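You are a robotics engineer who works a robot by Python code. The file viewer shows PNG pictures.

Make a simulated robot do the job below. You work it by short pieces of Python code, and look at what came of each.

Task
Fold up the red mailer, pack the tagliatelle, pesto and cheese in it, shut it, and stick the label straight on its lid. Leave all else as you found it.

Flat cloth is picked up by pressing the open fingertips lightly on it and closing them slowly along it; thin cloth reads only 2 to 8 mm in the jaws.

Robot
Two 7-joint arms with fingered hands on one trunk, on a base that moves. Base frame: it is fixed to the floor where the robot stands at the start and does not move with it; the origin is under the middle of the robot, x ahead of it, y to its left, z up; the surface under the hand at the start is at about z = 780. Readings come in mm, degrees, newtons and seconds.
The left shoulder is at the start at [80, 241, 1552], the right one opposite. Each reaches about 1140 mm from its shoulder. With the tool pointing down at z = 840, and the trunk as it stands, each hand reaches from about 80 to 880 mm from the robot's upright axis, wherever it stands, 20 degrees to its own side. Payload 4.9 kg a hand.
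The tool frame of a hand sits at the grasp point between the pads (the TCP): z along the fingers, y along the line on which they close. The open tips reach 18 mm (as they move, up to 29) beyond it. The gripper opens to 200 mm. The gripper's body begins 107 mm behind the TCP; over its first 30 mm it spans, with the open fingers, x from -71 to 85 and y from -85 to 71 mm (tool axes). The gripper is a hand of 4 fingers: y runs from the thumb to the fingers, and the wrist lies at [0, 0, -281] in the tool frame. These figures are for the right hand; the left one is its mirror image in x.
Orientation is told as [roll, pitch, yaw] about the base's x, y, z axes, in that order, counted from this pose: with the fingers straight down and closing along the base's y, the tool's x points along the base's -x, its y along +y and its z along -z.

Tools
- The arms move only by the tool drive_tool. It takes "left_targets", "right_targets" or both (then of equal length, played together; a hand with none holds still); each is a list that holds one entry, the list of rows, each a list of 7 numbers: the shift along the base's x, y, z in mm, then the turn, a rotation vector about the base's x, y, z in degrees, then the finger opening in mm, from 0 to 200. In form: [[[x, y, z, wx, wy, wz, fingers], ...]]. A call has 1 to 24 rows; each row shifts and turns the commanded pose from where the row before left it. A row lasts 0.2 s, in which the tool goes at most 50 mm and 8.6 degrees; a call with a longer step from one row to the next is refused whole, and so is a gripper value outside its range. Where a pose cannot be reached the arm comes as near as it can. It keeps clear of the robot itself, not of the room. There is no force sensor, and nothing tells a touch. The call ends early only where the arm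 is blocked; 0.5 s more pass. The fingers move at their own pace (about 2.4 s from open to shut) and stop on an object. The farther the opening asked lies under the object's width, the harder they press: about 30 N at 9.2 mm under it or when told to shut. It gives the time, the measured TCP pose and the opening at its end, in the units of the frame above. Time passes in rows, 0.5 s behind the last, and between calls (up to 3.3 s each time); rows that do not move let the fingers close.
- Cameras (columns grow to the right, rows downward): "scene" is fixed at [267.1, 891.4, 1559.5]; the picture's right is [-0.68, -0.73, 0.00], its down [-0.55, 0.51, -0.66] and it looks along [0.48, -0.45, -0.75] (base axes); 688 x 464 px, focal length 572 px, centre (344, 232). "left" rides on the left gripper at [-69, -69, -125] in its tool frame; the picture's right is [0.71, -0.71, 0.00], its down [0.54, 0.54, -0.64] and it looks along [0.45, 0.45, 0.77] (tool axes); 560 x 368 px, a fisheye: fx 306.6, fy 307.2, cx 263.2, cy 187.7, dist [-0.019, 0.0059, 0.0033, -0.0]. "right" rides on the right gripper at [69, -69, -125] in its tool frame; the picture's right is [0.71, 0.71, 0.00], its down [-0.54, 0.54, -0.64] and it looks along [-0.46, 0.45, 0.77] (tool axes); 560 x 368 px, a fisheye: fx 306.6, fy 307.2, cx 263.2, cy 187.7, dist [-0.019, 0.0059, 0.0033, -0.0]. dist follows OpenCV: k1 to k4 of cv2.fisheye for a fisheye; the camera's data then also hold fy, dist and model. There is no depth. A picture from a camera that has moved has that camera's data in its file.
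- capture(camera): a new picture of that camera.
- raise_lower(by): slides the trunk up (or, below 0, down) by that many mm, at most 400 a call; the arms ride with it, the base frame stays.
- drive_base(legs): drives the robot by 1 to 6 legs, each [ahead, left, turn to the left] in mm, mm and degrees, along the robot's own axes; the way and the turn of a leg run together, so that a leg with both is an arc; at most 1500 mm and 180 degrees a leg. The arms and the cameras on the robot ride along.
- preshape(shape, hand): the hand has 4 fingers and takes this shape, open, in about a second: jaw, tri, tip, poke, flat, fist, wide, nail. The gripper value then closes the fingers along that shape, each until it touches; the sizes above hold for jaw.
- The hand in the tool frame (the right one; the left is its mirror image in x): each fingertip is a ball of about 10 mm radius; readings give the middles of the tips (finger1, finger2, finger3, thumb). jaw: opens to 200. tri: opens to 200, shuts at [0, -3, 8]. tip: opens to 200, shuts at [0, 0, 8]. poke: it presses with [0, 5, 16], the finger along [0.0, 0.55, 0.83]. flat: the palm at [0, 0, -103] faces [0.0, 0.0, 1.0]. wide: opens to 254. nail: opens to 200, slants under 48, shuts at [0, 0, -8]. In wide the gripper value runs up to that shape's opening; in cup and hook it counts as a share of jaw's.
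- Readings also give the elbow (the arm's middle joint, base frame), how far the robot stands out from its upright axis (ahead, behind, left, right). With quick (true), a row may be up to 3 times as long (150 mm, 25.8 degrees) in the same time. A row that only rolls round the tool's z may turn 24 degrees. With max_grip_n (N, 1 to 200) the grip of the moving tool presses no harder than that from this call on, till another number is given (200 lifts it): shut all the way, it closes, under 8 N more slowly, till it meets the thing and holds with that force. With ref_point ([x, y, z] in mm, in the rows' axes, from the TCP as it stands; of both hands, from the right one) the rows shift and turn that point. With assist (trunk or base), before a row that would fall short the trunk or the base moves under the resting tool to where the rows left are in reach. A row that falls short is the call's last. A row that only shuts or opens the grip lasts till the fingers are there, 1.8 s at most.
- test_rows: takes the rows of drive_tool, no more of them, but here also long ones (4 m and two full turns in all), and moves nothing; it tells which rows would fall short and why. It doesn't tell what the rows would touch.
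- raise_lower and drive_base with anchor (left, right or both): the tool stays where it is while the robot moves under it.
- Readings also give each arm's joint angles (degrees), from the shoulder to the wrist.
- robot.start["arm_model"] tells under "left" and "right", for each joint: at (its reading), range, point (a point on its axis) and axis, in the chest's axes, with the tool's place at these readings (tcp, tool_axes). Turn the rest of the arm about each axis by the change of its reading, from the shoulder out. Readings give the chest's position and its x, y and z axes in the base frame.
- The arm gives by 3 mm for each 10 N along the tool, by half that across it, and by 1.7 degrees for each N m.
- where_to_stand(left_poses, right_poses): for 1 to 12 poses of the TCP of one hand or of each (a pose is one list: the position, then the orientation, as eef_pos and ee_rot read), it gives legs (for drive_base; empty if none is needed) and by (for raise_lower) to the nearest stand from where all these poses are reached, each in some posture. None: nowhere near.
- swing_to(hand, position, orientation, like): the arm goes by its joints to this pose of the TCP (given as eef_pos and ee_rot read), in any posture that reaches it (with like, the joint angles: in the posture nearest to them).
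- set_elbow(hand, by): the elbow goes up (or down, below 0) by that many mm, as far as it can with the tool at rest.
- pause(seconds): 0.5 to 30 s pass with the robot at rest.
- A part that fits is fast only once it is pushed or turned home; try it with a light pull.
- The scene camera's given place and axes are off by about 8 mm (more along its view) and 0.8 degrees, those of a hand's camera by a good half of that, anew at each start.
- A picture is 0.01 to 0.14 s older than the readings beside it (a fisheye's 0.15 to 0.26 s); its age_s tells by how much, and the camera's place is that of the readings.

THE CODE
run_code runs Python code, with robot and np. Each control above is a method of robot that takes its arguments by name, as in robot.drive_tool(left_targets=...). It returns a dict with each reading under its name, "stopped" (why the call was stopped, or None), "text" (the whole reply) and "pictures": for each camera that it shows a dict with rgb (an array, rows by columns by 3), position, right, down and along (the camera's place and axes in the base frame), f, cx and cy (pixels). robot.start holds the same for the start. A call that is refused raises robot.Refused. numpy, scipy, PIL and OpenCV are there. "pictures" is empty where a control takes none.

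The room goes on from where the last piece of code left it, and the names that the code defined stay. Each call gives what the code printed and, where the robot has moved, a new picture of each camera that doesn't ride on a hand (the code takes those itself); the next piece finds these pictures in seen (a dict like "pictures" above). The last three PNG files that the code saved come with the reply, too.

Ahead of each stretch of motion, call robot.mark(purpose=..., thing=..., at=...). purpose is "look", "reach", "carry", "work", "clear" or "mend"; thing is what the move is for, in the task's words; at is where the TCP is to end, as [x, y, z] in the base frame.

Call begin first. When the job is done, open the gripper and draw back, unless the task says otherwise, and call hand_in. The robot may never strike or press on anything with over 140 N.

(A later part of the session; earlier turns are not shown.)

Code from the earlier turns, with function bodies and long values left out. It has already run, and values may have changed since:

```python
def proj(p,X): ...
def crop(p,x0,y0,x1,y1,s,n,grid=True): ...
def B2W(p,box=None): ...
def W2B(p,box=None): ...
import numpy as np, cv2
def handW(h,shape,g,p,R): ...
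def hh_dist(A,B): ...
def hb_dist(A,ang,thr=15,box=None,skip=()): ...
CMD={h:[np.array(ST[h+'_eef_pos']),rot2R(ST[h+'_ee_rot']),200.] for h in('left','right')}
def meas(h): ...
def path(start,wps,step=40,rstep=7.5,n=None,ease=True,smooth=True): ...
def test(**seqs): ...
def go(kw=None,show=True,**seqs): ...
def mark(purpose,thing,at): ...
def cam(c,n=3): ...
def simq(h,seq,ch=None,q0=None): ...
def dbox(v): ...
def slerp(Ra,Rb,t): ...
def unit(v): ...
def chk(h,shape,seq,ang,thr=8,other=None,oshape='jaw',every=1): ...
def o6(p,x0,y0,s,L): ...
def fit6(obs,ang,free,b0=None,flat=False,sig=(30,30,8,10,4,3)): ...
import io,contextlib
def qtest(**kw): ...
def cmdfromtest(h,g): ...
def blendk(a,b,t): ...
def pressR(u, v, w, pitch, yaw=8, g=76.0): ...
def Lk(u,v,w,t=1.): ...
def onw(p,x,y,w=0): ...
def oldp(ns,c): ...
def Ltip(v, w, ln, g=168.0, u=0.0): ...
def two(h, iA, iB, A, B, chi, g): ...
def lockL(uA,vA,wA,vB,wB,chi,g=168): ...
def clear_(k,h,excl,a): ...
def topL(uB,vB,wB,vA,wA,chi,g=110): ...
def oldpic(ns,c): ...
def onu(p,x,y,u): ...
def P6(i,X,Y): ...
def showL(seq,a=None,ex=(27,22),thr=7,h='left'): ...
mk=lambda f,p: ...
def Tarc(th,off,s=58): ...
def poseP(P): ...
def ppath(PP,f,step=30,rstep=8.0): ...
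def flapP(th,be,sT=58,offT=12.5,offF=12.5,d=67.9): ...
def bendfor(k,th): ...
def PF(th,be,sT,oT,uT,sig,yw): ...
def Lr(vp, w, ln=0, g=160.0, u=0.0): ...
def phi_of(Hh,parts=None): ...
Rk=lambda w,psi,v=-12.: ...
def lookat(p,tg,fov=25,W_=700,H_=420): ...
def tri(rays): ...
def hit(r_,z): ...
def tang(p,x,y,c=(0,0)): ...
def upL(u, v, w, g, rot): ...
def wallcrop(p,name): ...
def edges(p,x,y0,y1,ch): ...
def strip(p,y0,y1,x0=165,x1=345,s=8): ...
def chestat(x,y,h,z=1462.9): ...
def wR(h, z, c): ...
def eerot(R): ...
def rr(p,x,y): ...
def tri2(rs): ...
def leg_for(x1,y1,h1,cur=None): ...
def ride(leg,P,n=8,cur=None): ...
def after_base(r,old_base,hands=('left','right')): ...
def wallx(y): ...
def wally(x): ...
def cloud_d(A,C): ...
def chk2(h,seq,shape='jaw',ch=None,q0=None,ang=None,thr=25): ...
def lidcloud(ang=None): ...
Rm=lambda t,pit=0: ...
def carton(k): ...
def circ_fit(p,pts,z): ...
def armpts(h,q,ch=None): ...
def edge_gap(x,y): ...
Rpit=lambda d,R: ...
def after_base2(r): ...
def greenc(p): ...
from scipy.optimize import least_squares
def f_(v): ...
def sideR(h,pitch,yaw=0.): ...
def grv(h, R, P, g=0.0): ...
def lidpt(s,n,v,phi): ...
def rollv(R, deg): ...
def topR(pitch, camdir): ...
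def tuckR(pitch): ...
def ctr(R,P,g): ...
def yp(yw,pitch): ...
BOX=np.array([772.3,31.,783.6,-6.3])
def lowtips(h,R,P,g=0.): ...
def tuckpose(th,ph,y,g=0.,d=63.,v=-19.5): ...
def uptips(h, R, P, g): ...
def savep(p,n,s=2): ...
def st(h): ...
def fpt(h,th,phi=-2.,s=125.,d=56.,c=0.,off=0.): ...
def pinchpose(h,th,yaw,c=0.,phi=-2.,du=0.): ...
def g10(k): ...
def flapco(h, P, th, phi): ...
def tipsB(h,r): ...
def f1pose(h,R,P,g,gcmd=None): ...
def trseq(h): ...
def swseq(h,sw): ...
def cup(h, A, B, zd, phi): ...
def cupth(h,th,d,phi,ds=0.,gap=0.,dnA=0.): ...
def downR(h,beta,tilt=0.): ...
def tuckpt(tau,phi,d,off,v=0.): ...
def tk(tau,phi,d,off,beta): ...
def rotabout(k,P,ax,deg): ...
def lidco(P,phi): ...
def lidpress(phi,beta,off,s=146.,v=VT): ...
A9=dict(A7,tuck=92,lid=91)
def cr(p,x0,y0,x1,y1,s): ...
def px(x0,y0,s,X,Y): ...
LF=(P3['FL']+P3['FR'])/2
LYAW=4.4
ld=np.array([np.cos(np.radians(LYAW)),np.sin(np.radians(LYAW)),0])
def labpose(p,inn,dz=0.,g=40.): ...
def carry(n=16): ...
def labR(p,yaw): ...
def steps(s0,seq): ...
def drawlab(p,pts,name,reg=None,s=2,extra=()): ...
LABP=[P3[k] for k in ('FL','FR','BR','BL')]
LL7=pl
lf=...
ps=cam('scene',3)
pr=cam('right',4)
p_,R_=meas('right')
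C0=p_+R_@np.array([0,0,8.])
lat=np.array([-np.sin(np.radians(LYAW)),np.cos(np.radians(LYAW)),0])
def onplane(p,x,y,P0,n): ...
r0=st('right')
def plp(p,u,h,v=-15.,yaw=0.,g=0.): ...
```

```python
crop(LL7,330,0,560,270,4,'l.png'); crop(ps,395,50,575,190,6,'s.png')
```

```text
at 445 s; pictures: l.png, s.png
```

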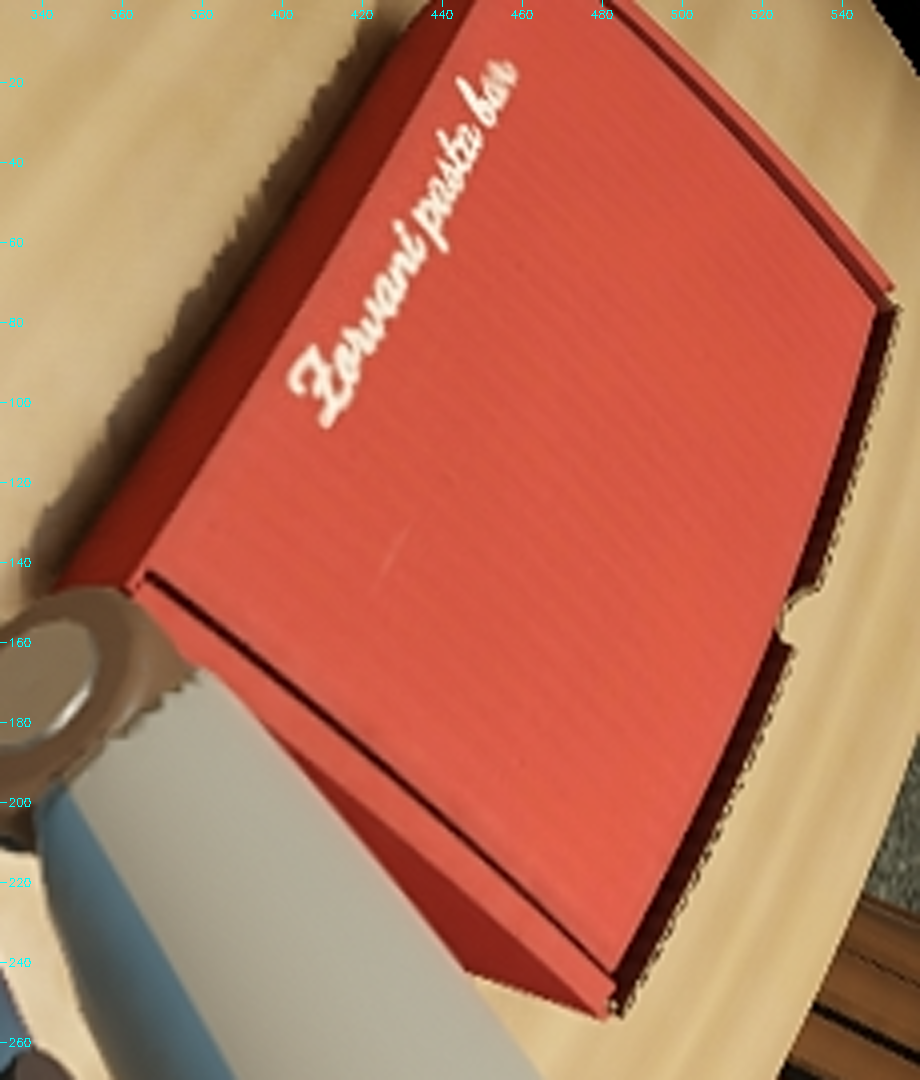

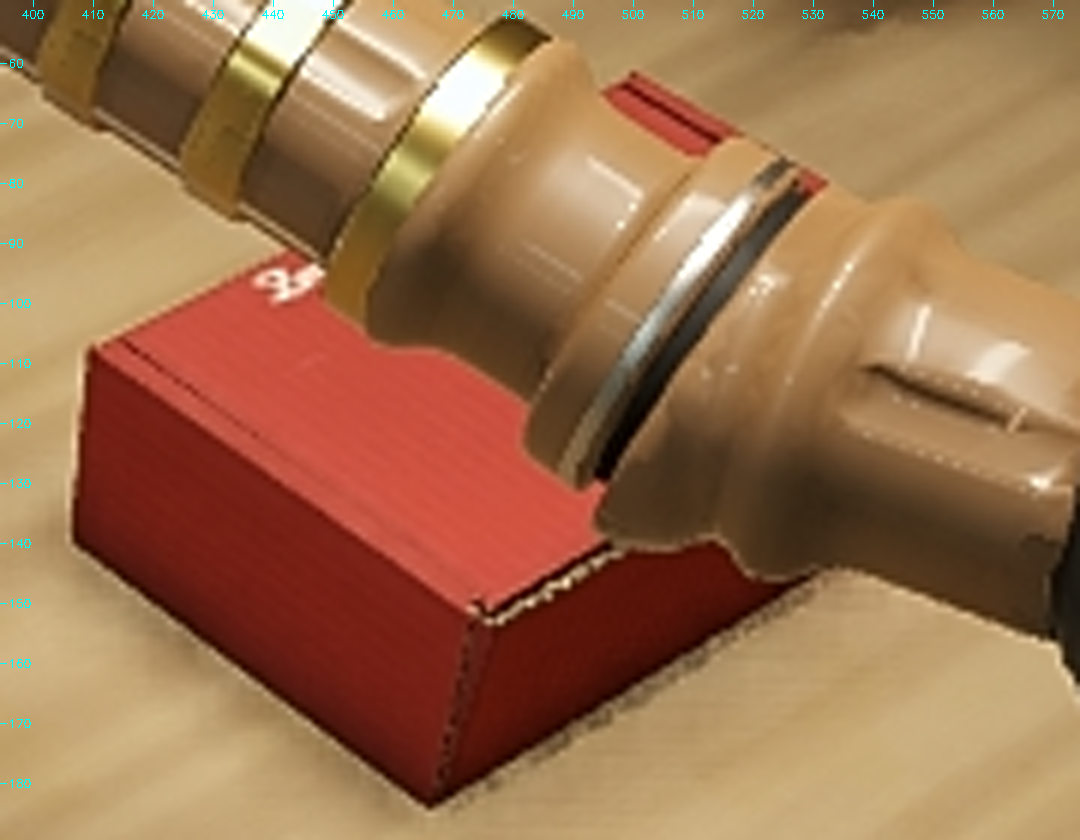

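```python
obs=o6(LL7,330,0,4,[('lid',(169,121,0),152,570),('lid',(337,121,0),612,968),('lid',(337,-121,0),875,313),('F',(-168,130,0),617,1012),('F',(-168,-130,0),897,308),('floor',(-87,132,0),465,970),('lid',[(169,121,0),(169,-121,0)],470,3),('lid',[(169,-121,0),(337,-121,0)],605,3)])
obs+=o6(ps,395,50,6,[('floor',(86,132,0),73,540),('floor',(-87,132,0),430,807),('lid',(169,121,0),127,338),('lid',(337,121,0),487,608),('F',(-168,130,0),485,622),('lid',(169,-121,0),622,88)])
b6,A10=fit6(obs,dict(A9,lid=91),['lid','F','B'],flat=True)
BOX[:]=b6[:4]
r0=st('right'); l0=st('left')
kh=plp(28,-28,84)
sR_=path(r0,[[np.array([905,-255,975.]),slerp(r0[1],kh[1],.35),0.],[np.array([795,-105,985.]),slerp(r0[1],kh[1],.8),0.],kh],n=16)
RLp=sideR('left',55,5); kl=[B2W((48,62,152)),RLp,0.]
sL_=path(l0,[[B2W((85,135,172)),slerp(l0[1],RLp,.55),0.],kl],n=16)
print(steps(r0,sR_),steps(l0,sL_),qtest(left=sL_,right=sR_))
chk('left','jaw',sL_,A10,thr=40,other=sR_,every=3)
chk2('left',sL_[::5],ang=A10,thr=0); chk2('right',sR_[::5],ang=A10,thr=0)
def armgap(kL,kR,qL,qR):
    X=np.vstack([handW('right','jaw',kR[2],kR[0],kR[1])[:,:4],armpts('right',qR,None)]); Y=np.vstack([handW('left','jaw',kL[2],kL[0],kL[1])[:,:4],armpts('left',qL,None)])
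    return round(float((np.linalg.norm(X[:,None,:3]-Y[None,:,:3],axis=2)-X[:,None,3]-Y[None,:,3]).min()))
print([armgap(a,b,c,d) for a,b,c,d in zip(sL_,sR_,simq('left',sL_),simq('right',sR_))])
```

```text
b6 [757.43  27.54 783.6   -5.45   0.     0.  ] sd [1.84 0.67 9.6  0.27 4.8  3.6 ] {'lid': (92.7, 1.4), 'F': (89.1, 1.6), 'B': (89.1, 1.4)} res [1.  0.8 0.8 1.2 0.6 1.8 3.3 1.7 0.9 1.4 1.7 1.3 1.7 2.5]
(np.float64(32.4), np.float64(1.4)) (np.float64(12.2), np.float64(2.2)) OK
0 [135. 197. 175.] 0 {} tab 157 27 (395.0, 31, 51)
3 [112. 172. 174.] 0 {} tab 156 27 (321.3, 31, 51)
6 [ 92. 146. 173.] 0 {} tab 154 27 (238.8, 30, 51)
9 [ 75. 118. 169.] 0 {} tab 151 27 (162.2, 30, 51)
12 [ 59.  88. 161.] 0 {} tab 143 27 (110.2, 30, 1)
15 [ 48.  62. 152.] 0 {} tab 134 17 (52.9, 31, 1)
0 [911. 211. 959.] 0 q [-11, 15, 27, 90, 30, -89, 67, 0] card h/a 226 230 lid a 235 wall 289 759 tab 157 {}
1 [870. 172. 957.] 0 q [-13, 14, 24, 92, 31, -94, 63, 0] card h/a 256 260 lid a 217 wall 323 720 tab 155 {}
2 [836. 128. 951.] 0 q [-15, 13, 21, 92, 31, -97, 59, 0] card h/a 291 295 lid a 195 wall 337 676 tab 149 {}
3 [811.  85. 936.] 0 q [-18, 13, 19, 90, 31, -98, 56, 0] card h/a 327 331 lid a 171 wall 347 630 tab 134 {}
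0 [ 973. -319.  925.] 0 q [-5, 11, 26, 70, 71, -29, -38, 0] card h/a 762 823 lid a 213 wall 208 170 tab 105 {}
1 [ 877. -222.  979.] 0 q [-15, -7, 17, 100, 19, -26, 27, 0] card h/a 679 765 lid a 180 wall 310 268 tab 172 {}
2 [789. -96. 985.] 0 q [-8, -17, -8, 113, -23, -34, 68, 0] card h/a 577 663 lid a 159 wall 407 300 tab 180 {}
3 [721.  16. 956.] 0 q [-3, -21, -28, 111, -49, -40, 91, 0] card h/a 495 578 lid a 161 wall 482 300 tab 152 {}
[332, 332, 332, 321, 295, 267, 239, 211, 185, 162, 144, 132, 110, 83, 60, 53]
at 445 s; pictures: scene
```

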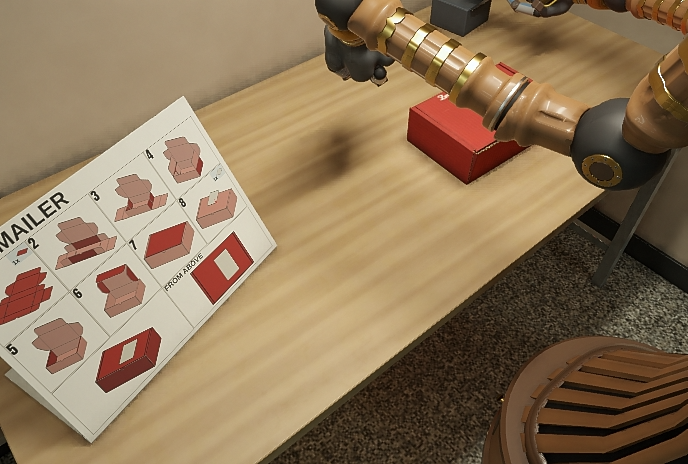

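```python
kh=plp(27,-28,94)
sR_=path(r0,[[np.array([905,-255,978.]),slerp(r0[1],kh[1],.35),0.],[np.array([795,-105,990.]),slerp(r0[1],kh[1],.8),0.],kh],n=17)
kl=[B2W((48,72,155)),RLp,0.]
sL_=path(l0,[[B2W((85,140,172)),slerp(l0[1],RLp,.55),0.],kl],n=17)
mark('carry','label',plp(30,-42,28)[0])
assert qtest(left=sL_,right=sR_)=='OK'
r=go(left=sL_,right=sR_)
ps=cam('scene',4); pl=cam('left',4); pr=cam('right',4)
TG=[B2W((u,v,83.5)) for u,v in ((-56,24),(-56,-54),(60,-54),(60,24))]
LIDP=[B2W(lidpt(s,-1.3,v,91)) for s,v in ((0,121),(168,121),(168,-121),(0,-121))]
drawlab(pl,TG,'l.png',extra=(LIDP,)); drawlab(pr,TG,'r.png',extra=(LIDP,)); drawlab(ps,TG,'s.png',(395,0,595,190),5,extra=(LIDP,))
```

```text
["left joints allow a turn about the tool's z of: [230.0, -120.0]", "right joints allow a turn about the tool's z of: [30.0, -280.0]"]
t 449.0 stopped None base [169.9, 101.5, -5.8] chest [165.6, 98.3, 1543.7]
left p [812.   94.3 941. ] box [ 48.   71.6 157.4] err [-0.1 -0.4  2.4] rerr [ 0.2 -0.3  0.2] g 0.0 
   q [-17.1, 12.6, 18.5, 91.7, 31.0, -98.6, 55.8] elbow [398.0, 286.3, 1114.1] 
   tips [[-12.2, -1.1, 9.5], [-1.0, 8.9, 10.1], [10.0, 1.1, 10.6], [-0.2, -8.3, 8.7]]
right p [720.2  17.9 967. ] box [-36.1 -13.1 183.4] err [-0.8  2.   1.3] rerr [ 0.6  0.1 -0.7] g 0.3 
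   q [-3.4, -21.2, -28.0, 112.2, -50.6, -41.2, 92.8] elbow [91.9, -123.9, 1115.0] 
   tips [[12.0, 1.0, 7.6], [0.6, 12.3, 8.6], [-11.0, 2.0, 7.8], [0.3, -8.3, 8.8]]
at 449 s; pictures: scene, l.png, r.png, s.png
```

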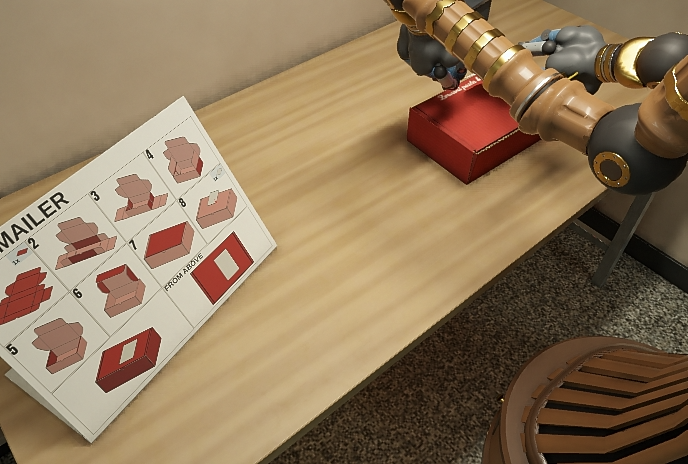

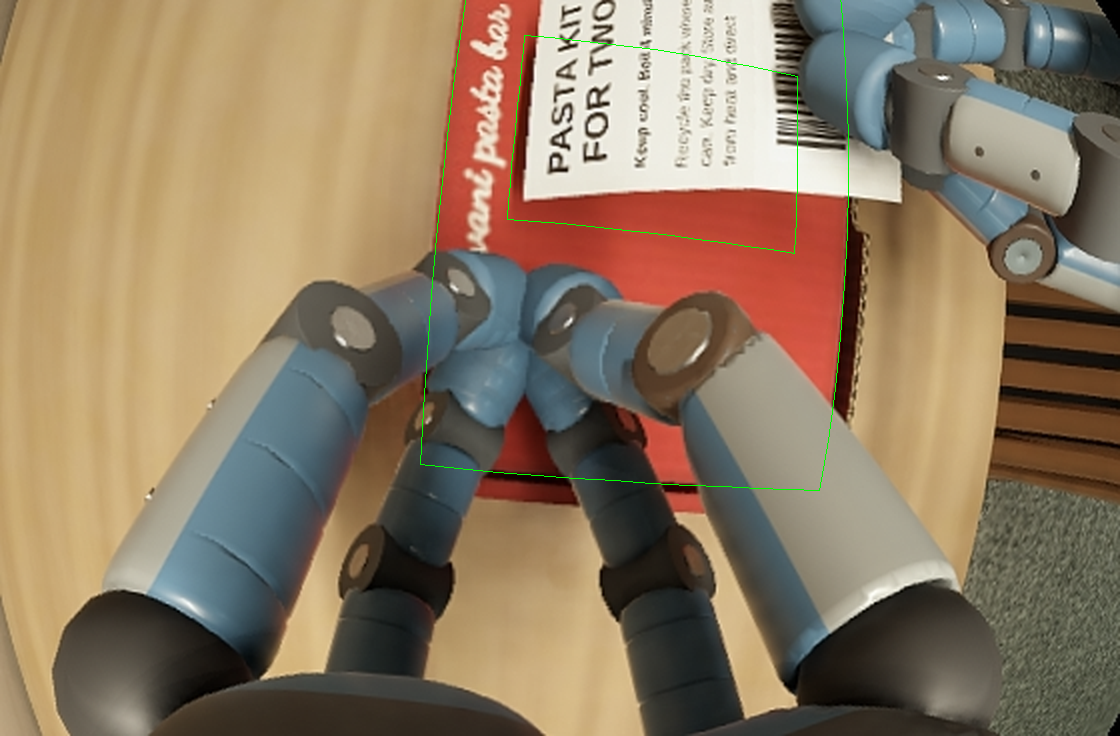

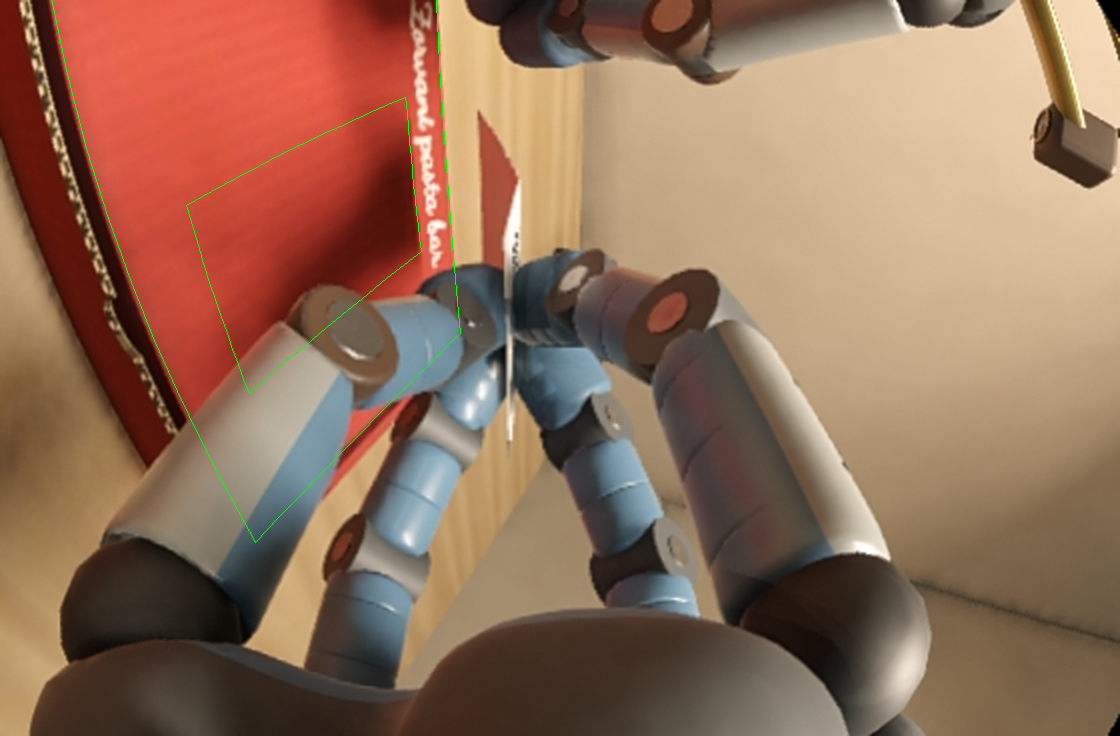

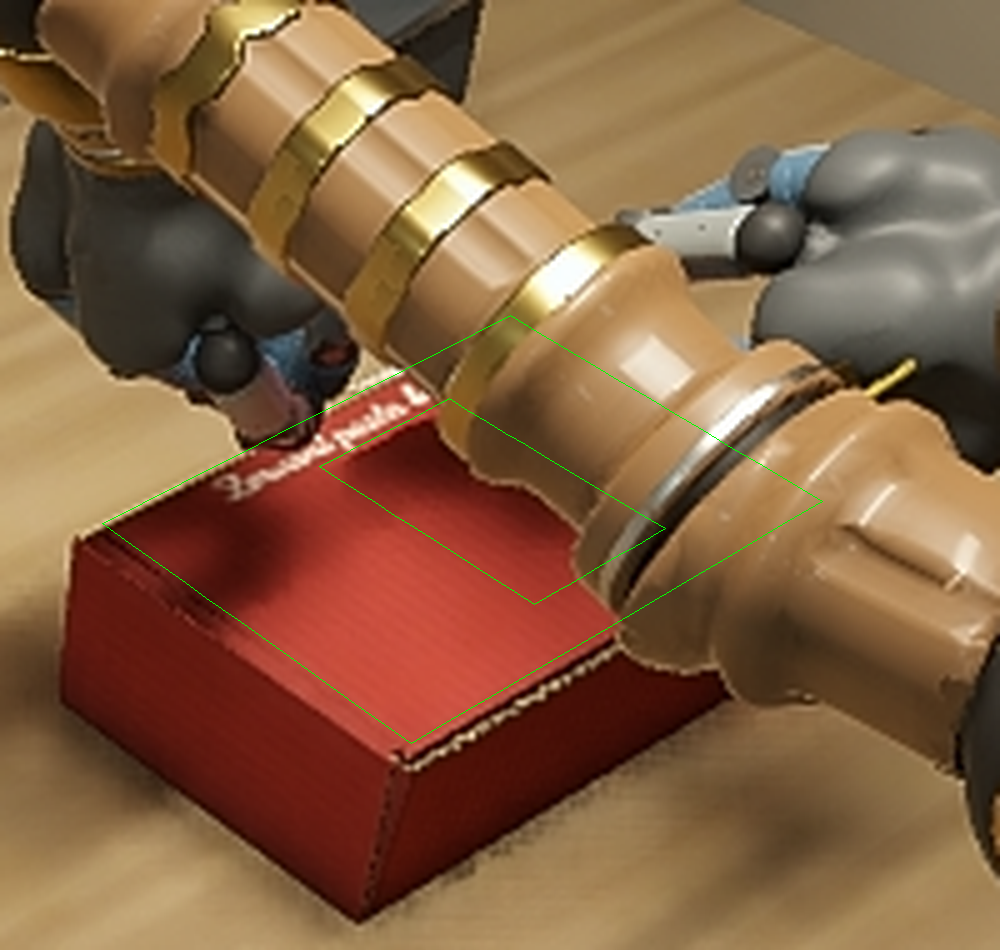

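```python
LLh=pl; RRh=pr
crop(pl,210,0,470,130,5,'l.png'); crop(pr,200,40,290,240,6,'r.png')
def edgepts(p,a,b,n=30,half=4,ch=None):
    # sub-pixel edge points along the picture line a-b
    from scipy.ndimage import map_coordinates as mc
    I=p['rgb'][...,2].astype(float) if ch is None else ch; a=np.array(a,float); b=np.array(b,float); e=unit(b-a); nn=np.array([-e[1],e[0]]); o=[]
    for t in np.linspace(0,1,n):
        c=a+t*(b-a); s=np.arange(-half,half+.01,.25); v=mc(I,[c[1]+s*nn[1],c[0]+s*nn[0]],order=1); g=np.abs(np.gradient(v)); g=np.maximum(g-.4*g.max(),0); o.append(c+nn*(g@s)/g.sum())
    return np.array(o)
```

```text
at 449 s; pictures: l.png, r.png
```

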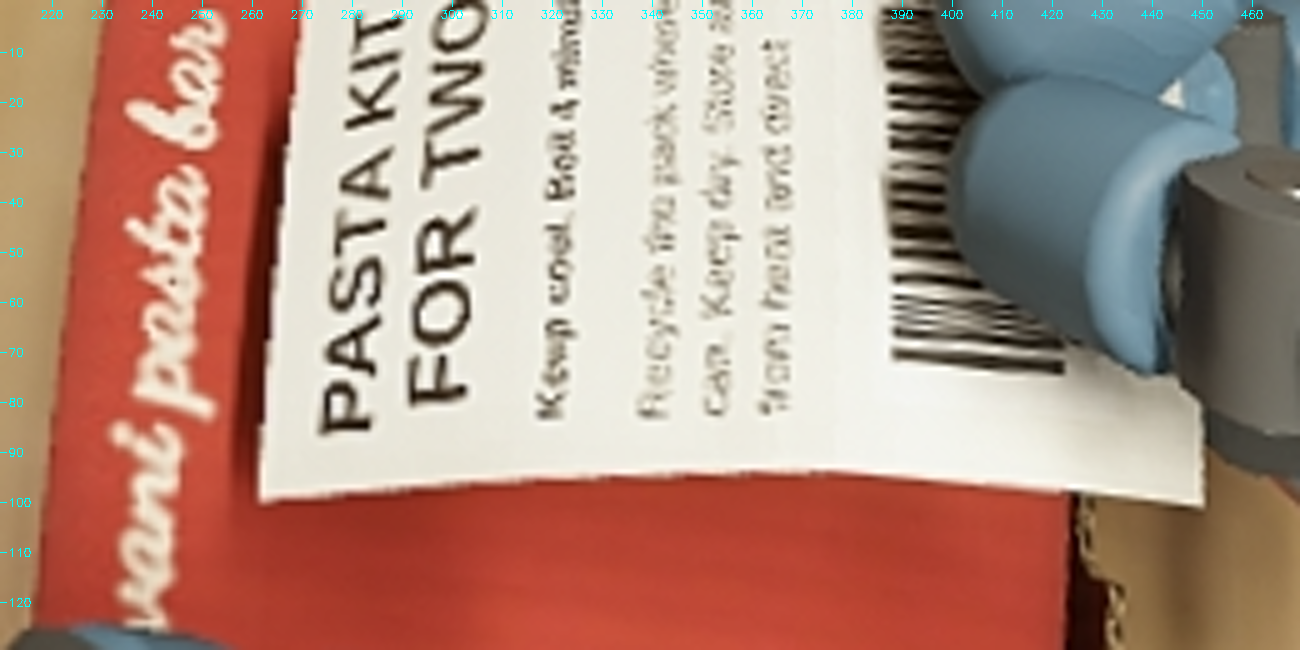

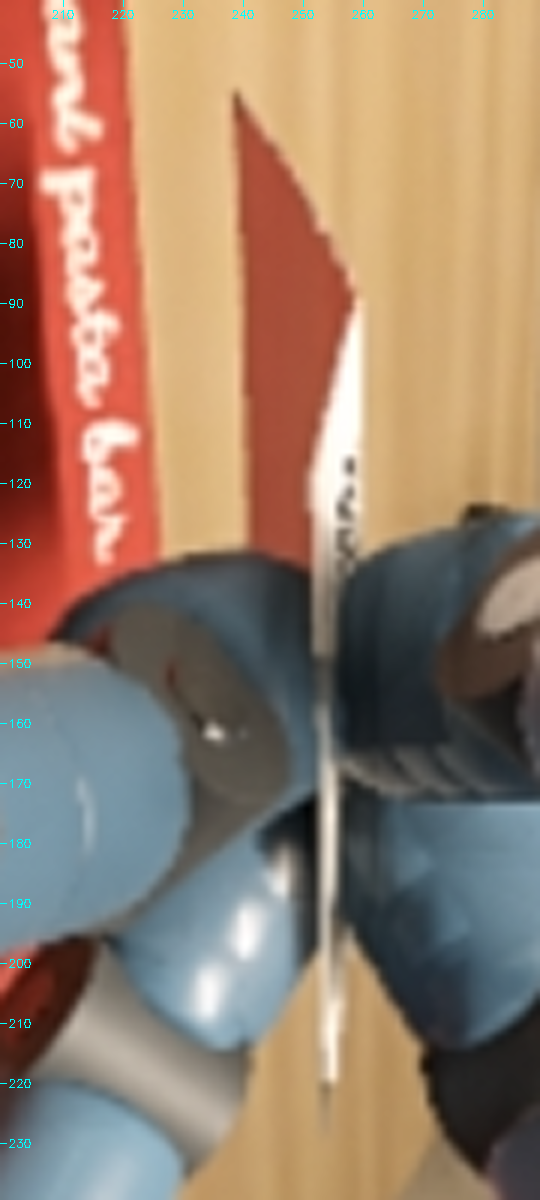

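```python
def tri(obs,x0):
    so=least_squares(lambda X:np.concatenate([np.ravel(proj(p,X))-np.array(q) for p,q in obs]),x0); return so.x,np.linalg.norm(so.fun.reshape(-1,2),axis=1).round(1)
LB={}
for n,a,b in (('far',(260,502),(235,90)),('kink',(832,471),(360,295)),('front',(1204,506),(309,475))):
    X,e=tri([(pl,px(210,0,5,*a)),(pr,px(200,40,6,*b))],B2W((0,20,150))); LB[n]=W2B(X); print(n,LB[n].round(1),e)
print(np.linalg.norm(LB['far']-LB['kink']),np.linalg.norm(LB['front']-LB['kink']))
def onw(p,pts,w): return np.array([W2B(onplane(p,x,y,B2W((0,0,w)),np.array([0,0,1.]))) for x,y in pts])
def slope(P,ax=1):
    c=np.polyfit(P[:,ax],P[:,1-ax],1); return np.degrees(np.arctan(c[0])).round(2),c[1].round(1),np.std(P[:,1-ax]-np.polyval(c,P[:,ax])).round(2)
E=edgepts(pl,px(210,0,5,299,12),px(210,0,5,260,485)); print('far edge du/dv',slope(onw(pl,E,LB['far'][2])))
E=edgepts(pl,px(210,0,5,103,12),px(210,0,5,40,600),ch=pl['rgb'][...,1].astype(float)); print('hinge edge',slope(onw(pl,E,84.3)))
E=edgepts(pl,(243,239.5),(345,241.5),half=3,ch=pl['rgb'][...,0].astype(float)); 
E=edgepts(pr,px(200,40,6,235,105),px(200,40,6,249,540),ch=pr['rgb'][...,1].astype(float),half=3); print('R far edge',slope(onw(pr,E,LB['far'][2])))
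E=edgepts(pr,px(200,40,6,125,10),px(200,40,6,161,540),ch=pr['rgb'][...,1].astype(float),half=3); print('R hinge',slope(onw(pr,E,84.3)))
p_,R_=meas('right'); print('pinch',W2B(p_+R_@np.array([0,0,8.])).round(1))
```

```text
far [ 52.9  23.9 124.6] [0.4 0.5]
kink [ -4.   23.3 172.8] [0.5 0.5]
front [-39.3  23.3 187. ] [0.2 0.2]
74.62964717806437 38.010003769498965
far edge du/dv (np.float64(0.01), np.float64(53.6), np.float64(0.17))
hinge edge (np.float64(0.0), np.float64(87.2), np.float64(0.19))
R far edge (np.float64(2.05), np.float64(52.5), np.float64(0.28))
R hinge (np.float64(0.56), np.float64(86.3), np.float64(0.51))
pinch [-29.  -13.2 179.7]
at 449 s; pictures: none, as the robot has not moved
```

```python
def layu(h,p):
    a=np.radians(p-5); hk=h+.8-26.5*np.sin(a); return 58-26.5*np.cos(a)-np.sqrt(75.2**2-hk**2)
print(layu(55.1,27))
lay=[(84,27),(70,27),(60,27),(54,27),(47,27.5),(40,28.5),(34,29.5),(29,30.5),(27,31)]
lR=[plp(p,(layu(h,p) if h<56 else layu(55,27)-(h-55)*.1)+1,h,v=-16) for h,p in lay]
A10.update(lid=91.3,F=86,B=90.3)
chk('right','jaw',lR[-3:],A10,thr=15)
kpre=lowtips('left',RLp,(42,-12,118)); l0=st('left')
lL=[l0]*3+path(l0,[[B2W((46,40,146)),RLp,0.],kpre],n=6)
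kprs=lowtips('left',RLp,(42,-14,91.5))
print([hh_dist(handW('left','jaw',0,a[0],a[1]),handW('right','jaw',0,b[0],b[1]))[0] for a,b in zip(lL+[kprs],lR+lR[-1:])])
print(hb_dist(handW('left','jaw',0,kprs[0],kprs[1]),A10,15))
H=handW('left','jaw',0,kprs[0],kprs[1]); Hb=np.array([W2B(x) for x in H[:,:3]]); i=np.argsort(Hb[:,2]-H[:,3])[:8]; print(np.c_[Hb[i],H[i,3:5]].round(1))
print(qtest(left=lL+[kprs],right=lR+lR[-1:]),[W2B(k[0]).round().tolist() for k in lR])
```

```text
-26.081128667065983
0 [-43. -16. 122.] 0 {} tab 102 21 
1 [-45. -16. 118.] 0 {'lid': (14.4, 21)} tab 98 21 
2 [-45. -16. 116.] 0 {'lid': (12.6, 21)} tab 96 21 
[61.5, 62.2, 62.8, 57.7, 51.6, 48.2, 46.5, 40.4, 37.7, 35.5]
{'lid': (-1.5, 17)}
[[ 49.  -12.4  92.9  10.   17. ]
 [ 34.9 -13.6  92.9  10.   27. ]
 [ 29.7  -6.5  95.9  10.   22. ]
 [ 52.8  -4.4  95.9  10.   12. ]
 [ 56.6   3.5  98.8  10.   12. ]
 [ 24.5   0.7  98.8  10.   22. ]
 [ 35.9 -25.2 101.   10.   37. ]
 [ 50.  -24.  101.   10.    7. ]]
OK [[-35.0, -16.0, 172.0], [-34.0, -16.0, 158.0], [-33.0, -16.0, 148.0], [-33.0, -16.0, 142.0], [-38.0, -16.0, 135.0], [-41.0, -16.0, 128.0], [-43.0, -16.0, 122.0], [-45.0, -16.0, 118.0], [-45.0, -16.0, 116.0]]
at 449 s; pictures: scene
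```

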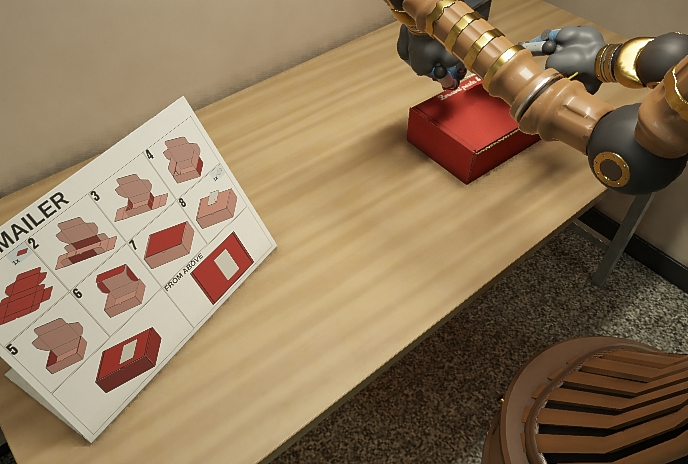

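```python
lay=[(84,27),(70,27),(60,27),(54,27),(47,27.5),(40,28.5),(33,29.5),(27,30.5),(24,31)]
lR=[plp(p,(layu(h,p) if h<56 else layu(55,27)-(h-55)*.1)+2,h,v=-16.5) for h,p in lay]
l1=[B2W((47,60,148)),RLp,0.]
lL=[l0]*3+[blendk(l0,l1,t) for t in (.1,.3,.55,.8,.95,1)]
mark('carry','label',lR[-1][0])
assert qtest(left=lL,right=lR)=='OK'
r=go(left=lL,right=lR)
ps=cam('scene',3); pl=cam('left',4); pr=cam('right',4)
TG=[B2W((u,v,83.5)) for u,v in ((-58,24),(-58,-54),(58,-54),(58,24))]
drawlab(pl,TG,'l.png',(180,0,480,200),4,extra=(LIDP,)); drawlab(pr,TG,'r.png',(120,0,400,260),4,extra=(LIDP,)); drawlab(ps,TG,'s.png',(395,0,595,190),5,extra=(LIDP,))
```

```text
["left joints allow a turn about the tool's z of: [230.0, -120.0]", "right joints allow a turn about the tool's z of: [30.0, -290.0]"]
t 451.1 stopped None base [169.9, 101.5, -5.8] chest [165.5, 98.4, 1543.7]
left p [811.1  81.3 932.7] box [ 48.3  58.6 149.1] err [ 1.2 -1.5  1.1] rerr [ 0.2 -0.3  0.3] g 0.0 
   q [-17.9, 12.6, 18.0, 90.7, 30.9, -96.9, 56.4] elbow [396.4, 286.7, 1114.2] 
   tips [[-12.2, -1.1, 9.5], [-1.0, 8.9, 10.1], [10.0, 1.1, 10.6], [-0.2, -8.3, 8.7]]
right p [710.4  16.6 897. ] box [-45.8 -15.4 113.4] err [-1.   1.2  0.8] rerr [ 0.2  0.2 -0.8] g 0.3 
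   q [-2.1, -20.7, -27.6, 104.6, -51.1, -38.5, 95.9] elbow [95.4, -123.6, 1115.3] 
   tips [[12.0, 1.0, 7.6], [0.6, 12.3, 8.6], [-11.0, 2.0, 7.8], [0.3, -8.3, 8.8]]
at 451 s; pictures: scene, l.png, r.png, s.png
```

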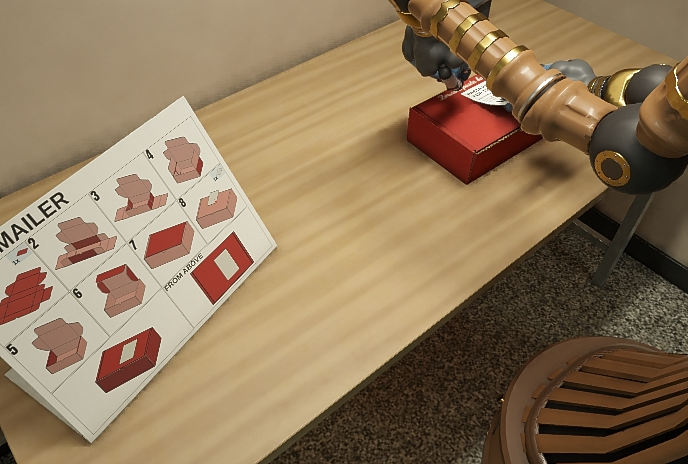

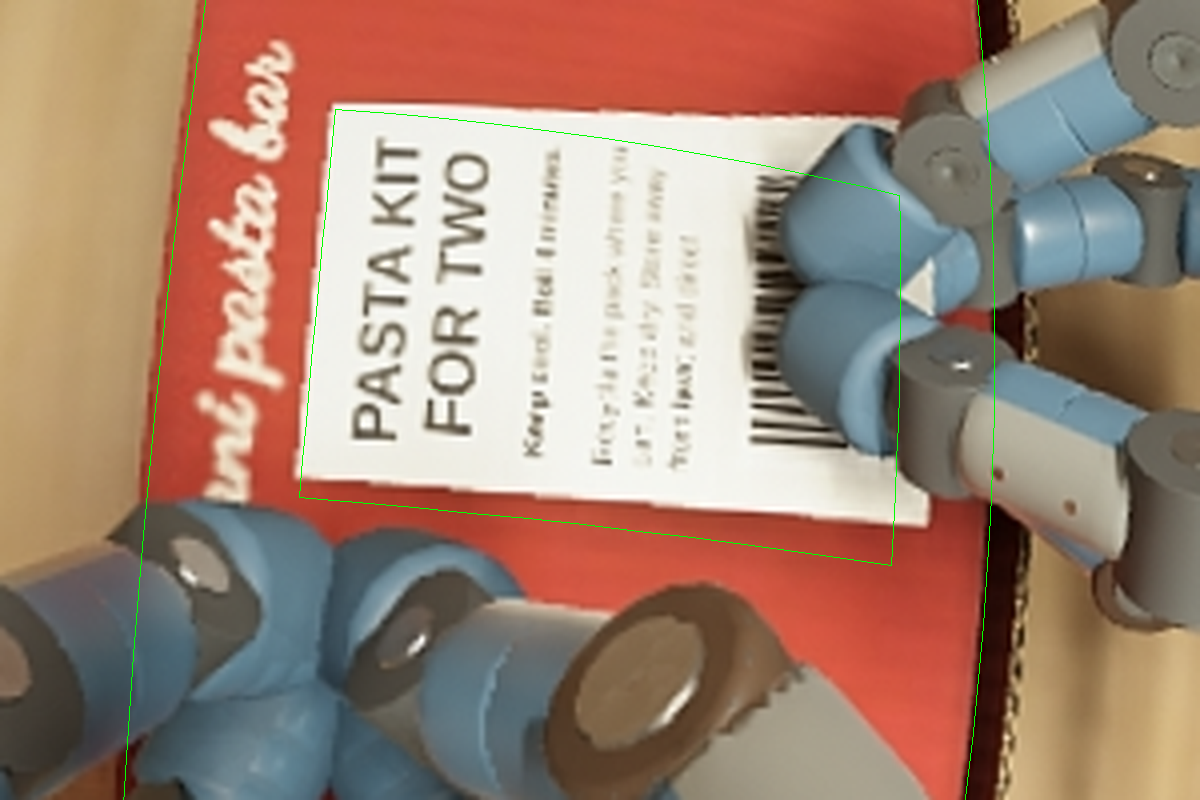

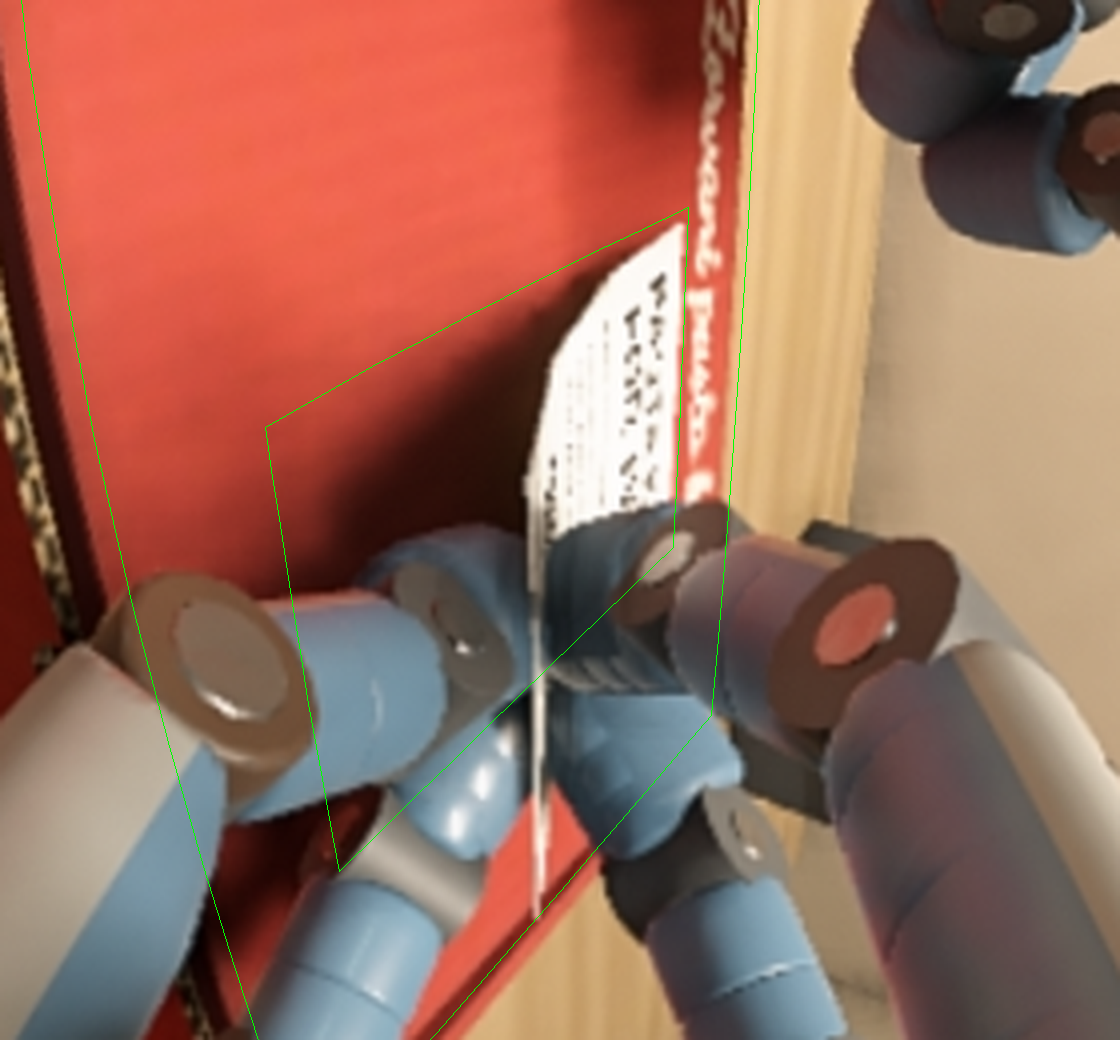

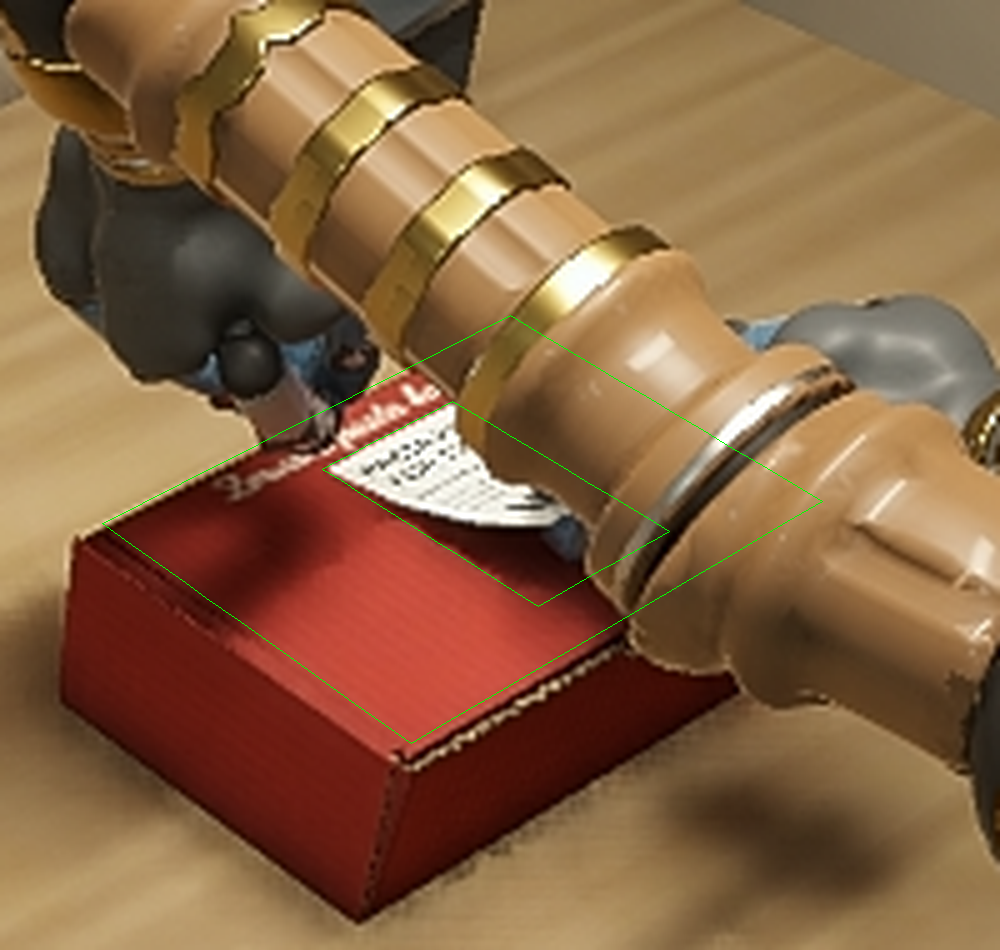

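```python
E=edgepts(pl,px(180,0,4,331,115),px(180,0,4,296,468)); print('far edge',slope(onw(pl,E,84)))
E=edgepts(pl,px(180,0,4,198,8),px(180,0,4,141,480),ch=pl['rgb'][...,1].astype(float)); print('hinge edge',slope(onw(pl,E,84.3)))
E=edgepts(pl,px(180,0,4,978,8),px(180,0,4,985,50),n=5,ch=pl['rgb'][...,0].astype(float),half=3); E2=edgepts(pl,px(180,0,4,988,600),px(180,0,4,968,790),n=12,ch=pl['rgb'][...,0].astype(float),half=3); print('front edge',slope(onw(pl,np.vstack([E,E2]),80.5)))
l0=st('left')
kprs=lowtips('left',RLp,(41,-16,91.3))
lL=path(l0,[[lowtips('left',RLp,(42,15,125))[0],RLp,0.],[kprs[0]+dbox((0,1,12)),RLp,0.]],n=5)+[[kprs[0]+dbox((0,0,5)),RLp,0.],[kprs[0]+dbox((0,0,1.5)),RLp,0.],kprs]
print([hh_dist(handW('left','jaw',0,a[0],a[1]),handW('right','jaw',0,CMD['right'][0],CMD['right'][1]))[0] for a in lL])
mark('work','label',kprs[0])
assert qtest(left=lL)=='OK'
r=go(left=lL)
ps=cam('scene',3); pl=cam('left',3); pr=cam('right',3)
drawlab(pl,TG,'l.png',extra=(LIDP,)); drawlab(pr,TG,'r.png',(120,0,400,260),4,extra=(LIDP,))
```

```text
far edge (np.float64(0.18), np.float64(59.0), np.float64(0.16))
hinge edge (np.float64(0.12), np.float64(87.7), np.float64(0.2))
front edge (np.float64(0.17), np.float64(-81.5), np.float64(0.14))
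[63.3, 53.2, 47.4, 37.1, 33.7, 33.1, 33.3, 33.3]
["left joints allow a turn about the tool's z of: [230.0, -110.0]"]
t 453.1 stopped None base [169.8, 101.5, -5.9] chest [165.6, 97.7, 1543.7]
left p [795.3   8.2 889.4] box [ 39.5 -15.7 105.8] err [-1.4  0.7  2.5] rerr [ 0.1 -0.3  0.3] g 0.0 
   q [-22.9, 12.4, 14.8, 84.5, 30.5, -87.1, 60.0] elbow [392.6, 273.3, 1113.6] 
   tips [[-12.2, -1.1, 9.5], [-2.1, 9.3, 8.5], [10.0, 1.1, 10.6], [-0.2, -8.3, 8.7]]
right p [710.5  16.3 897.1] box [-45.7 -15.7 113.5] err [-0.9  0.9  0.9] rerr [ 0.2  0.2 -0.8] g 0.3 
   q [-2.1, -20.7, -27.6, 104.6, -51.0, -38.5, 95.9] elbow [97.5, -120.7, 1111.1] 
   tips [[12.0, 1.0, 7.6], [0.6, 12.3, 8.6], [-11.0, 2.0, 7.8], [0.3, -8.3, 8.8]]
at 453 s; pictures: scene, l.png, r.png
```

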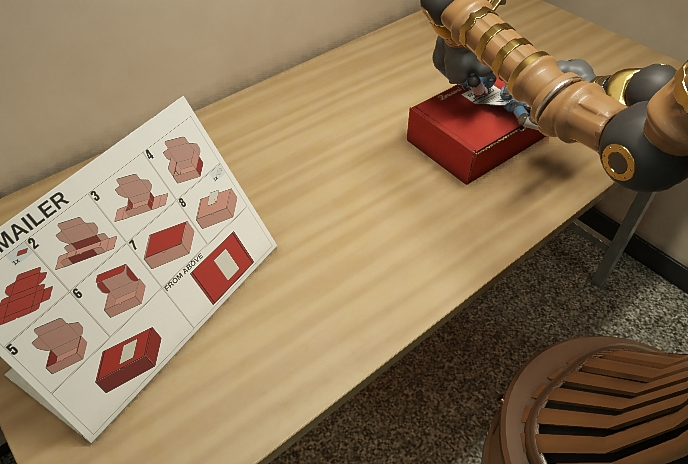

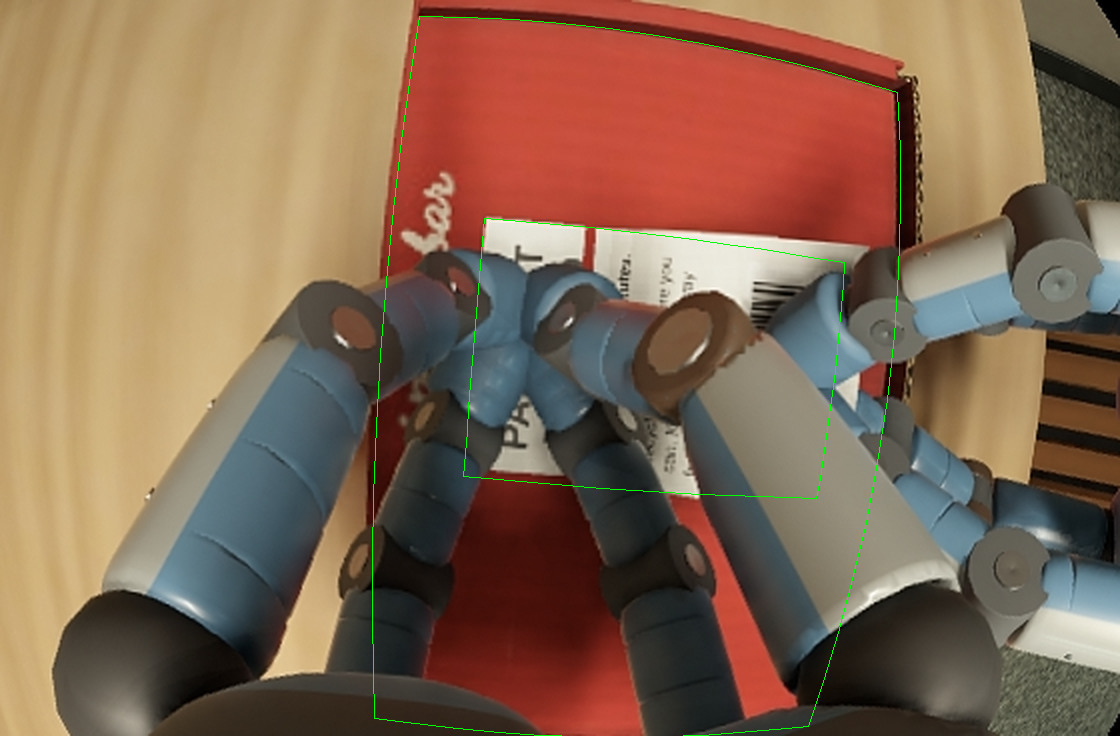

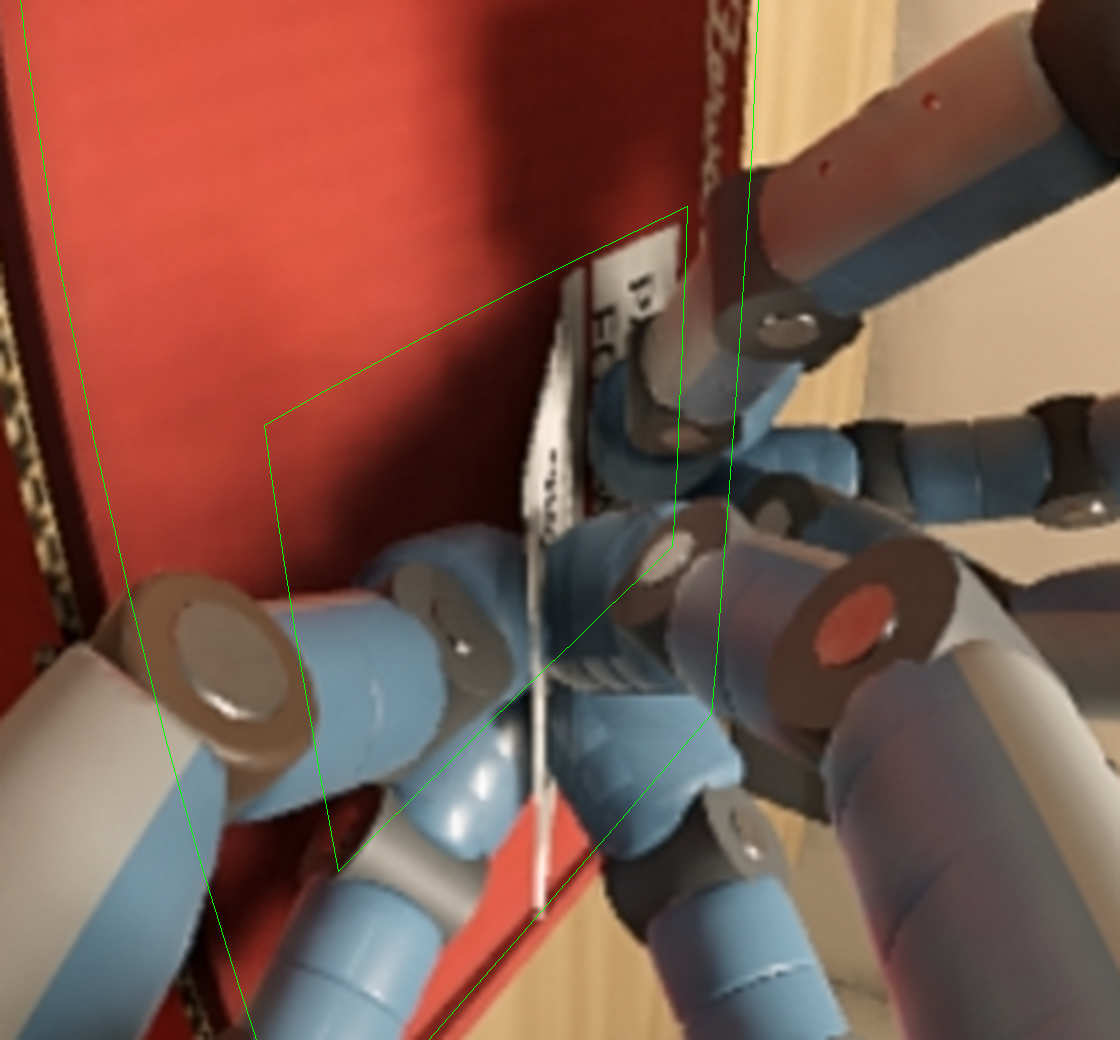

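```python
r0=st('right')
rel=[[r0[0]+dbox(d),r0[1],g] for d,g in (((0,0,1.5),16.),((0,0,3),16.),((-7,0,4),16.),((-18,0,5),16.),((-29,-2,9),16.),((-38,-8,20),16.),((-44,-20,36),16.))]
chk('right','jaw',rel,A10,thr=15)
mark('clear','label',rel[-1][0])
assert qtest(right=rel)=='OK'
r=go(right=rel)
ps=cam('scene',3); pl=cam('left',3); pr=cam('right',3)
drawlab(pl,TG,'l.png',extra=(LIDP,)); drawlab(pr,TG,'r.png',(120,0,400,260),4,extra=(LIDP,))
```

```text
0 [-45. -16. 114.] 16 {'F': (8.1, 31), 'lid': (5.6, 21), 'tuck': (9.8, 21)} tab 89 21 
1 [-45. -16. 116.] 16 {'F': (9.5, 31), 'lid': (7.1, 21), 'tuck': (11.2, 21)} tab 90 21 
2 [-52. -16. 117.] 16 {'F': (9.6, 31), 'lid': (8.3, 31), 'tuck': (11.2, 21)} tab 91 21 
3 [-63. -16. 118.] 16 {'F': (8.3, 21), 'lid': (9.9, 31), 'tuck': (11.0, 31)} tab 92 21 
4 [-74. -18. 122.] 16 {'F': (11.7, 21)} tab 96 21 
5 [-83. -24. 133.] 16 {} tab 107 21 
6 [-89. -36. 149.] 16 {} tab 123 21 
["right joints allow a turn about the tool's z of: [10.0, -290.0]"]
t 455.0 stopped None base [169.8, 101.6, -5.8] chest [165.0, 98.2, 1544.9]
left p [795.5   8.5 889.4] box [ 39.7 -15.3 105.8] err [-1.2  1.   2.5] rerr [ 0.6 -0.6  0.4] g 0.0 
   q [-23.0, 12.4, 14.7, 84.5, 30.1, -86.9, 60.1] elbow [392.5, 274.9, 1116.3] 
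   tips [[-12.2, -1.1, 9.5], [-2.1, 9.3, 8.5], [10.0, 1.1, 10.6], [-0.2, -8.3, 8.7]]
right p [663.6  -2.5 931.2] box [-90.6 -38.8 147.6] err [-2.1 -2.1 -1. ] rerr [ 0.3  0.2 -0.7] g 19.0 
   q [-5.5, -27.7, -23.9, 114.0, -48.9, -39.2, 91.4] elbow [41.8, -131.5, 1129.3] 
   tips [[13.4, 0.0, 5.0], [0.1, 12.6, 5.7], [-11.9, 1.0, 5.7], [0.0, -16.7, 6.1]]
at 455 s; pictures: scene, l.png, r.png
```

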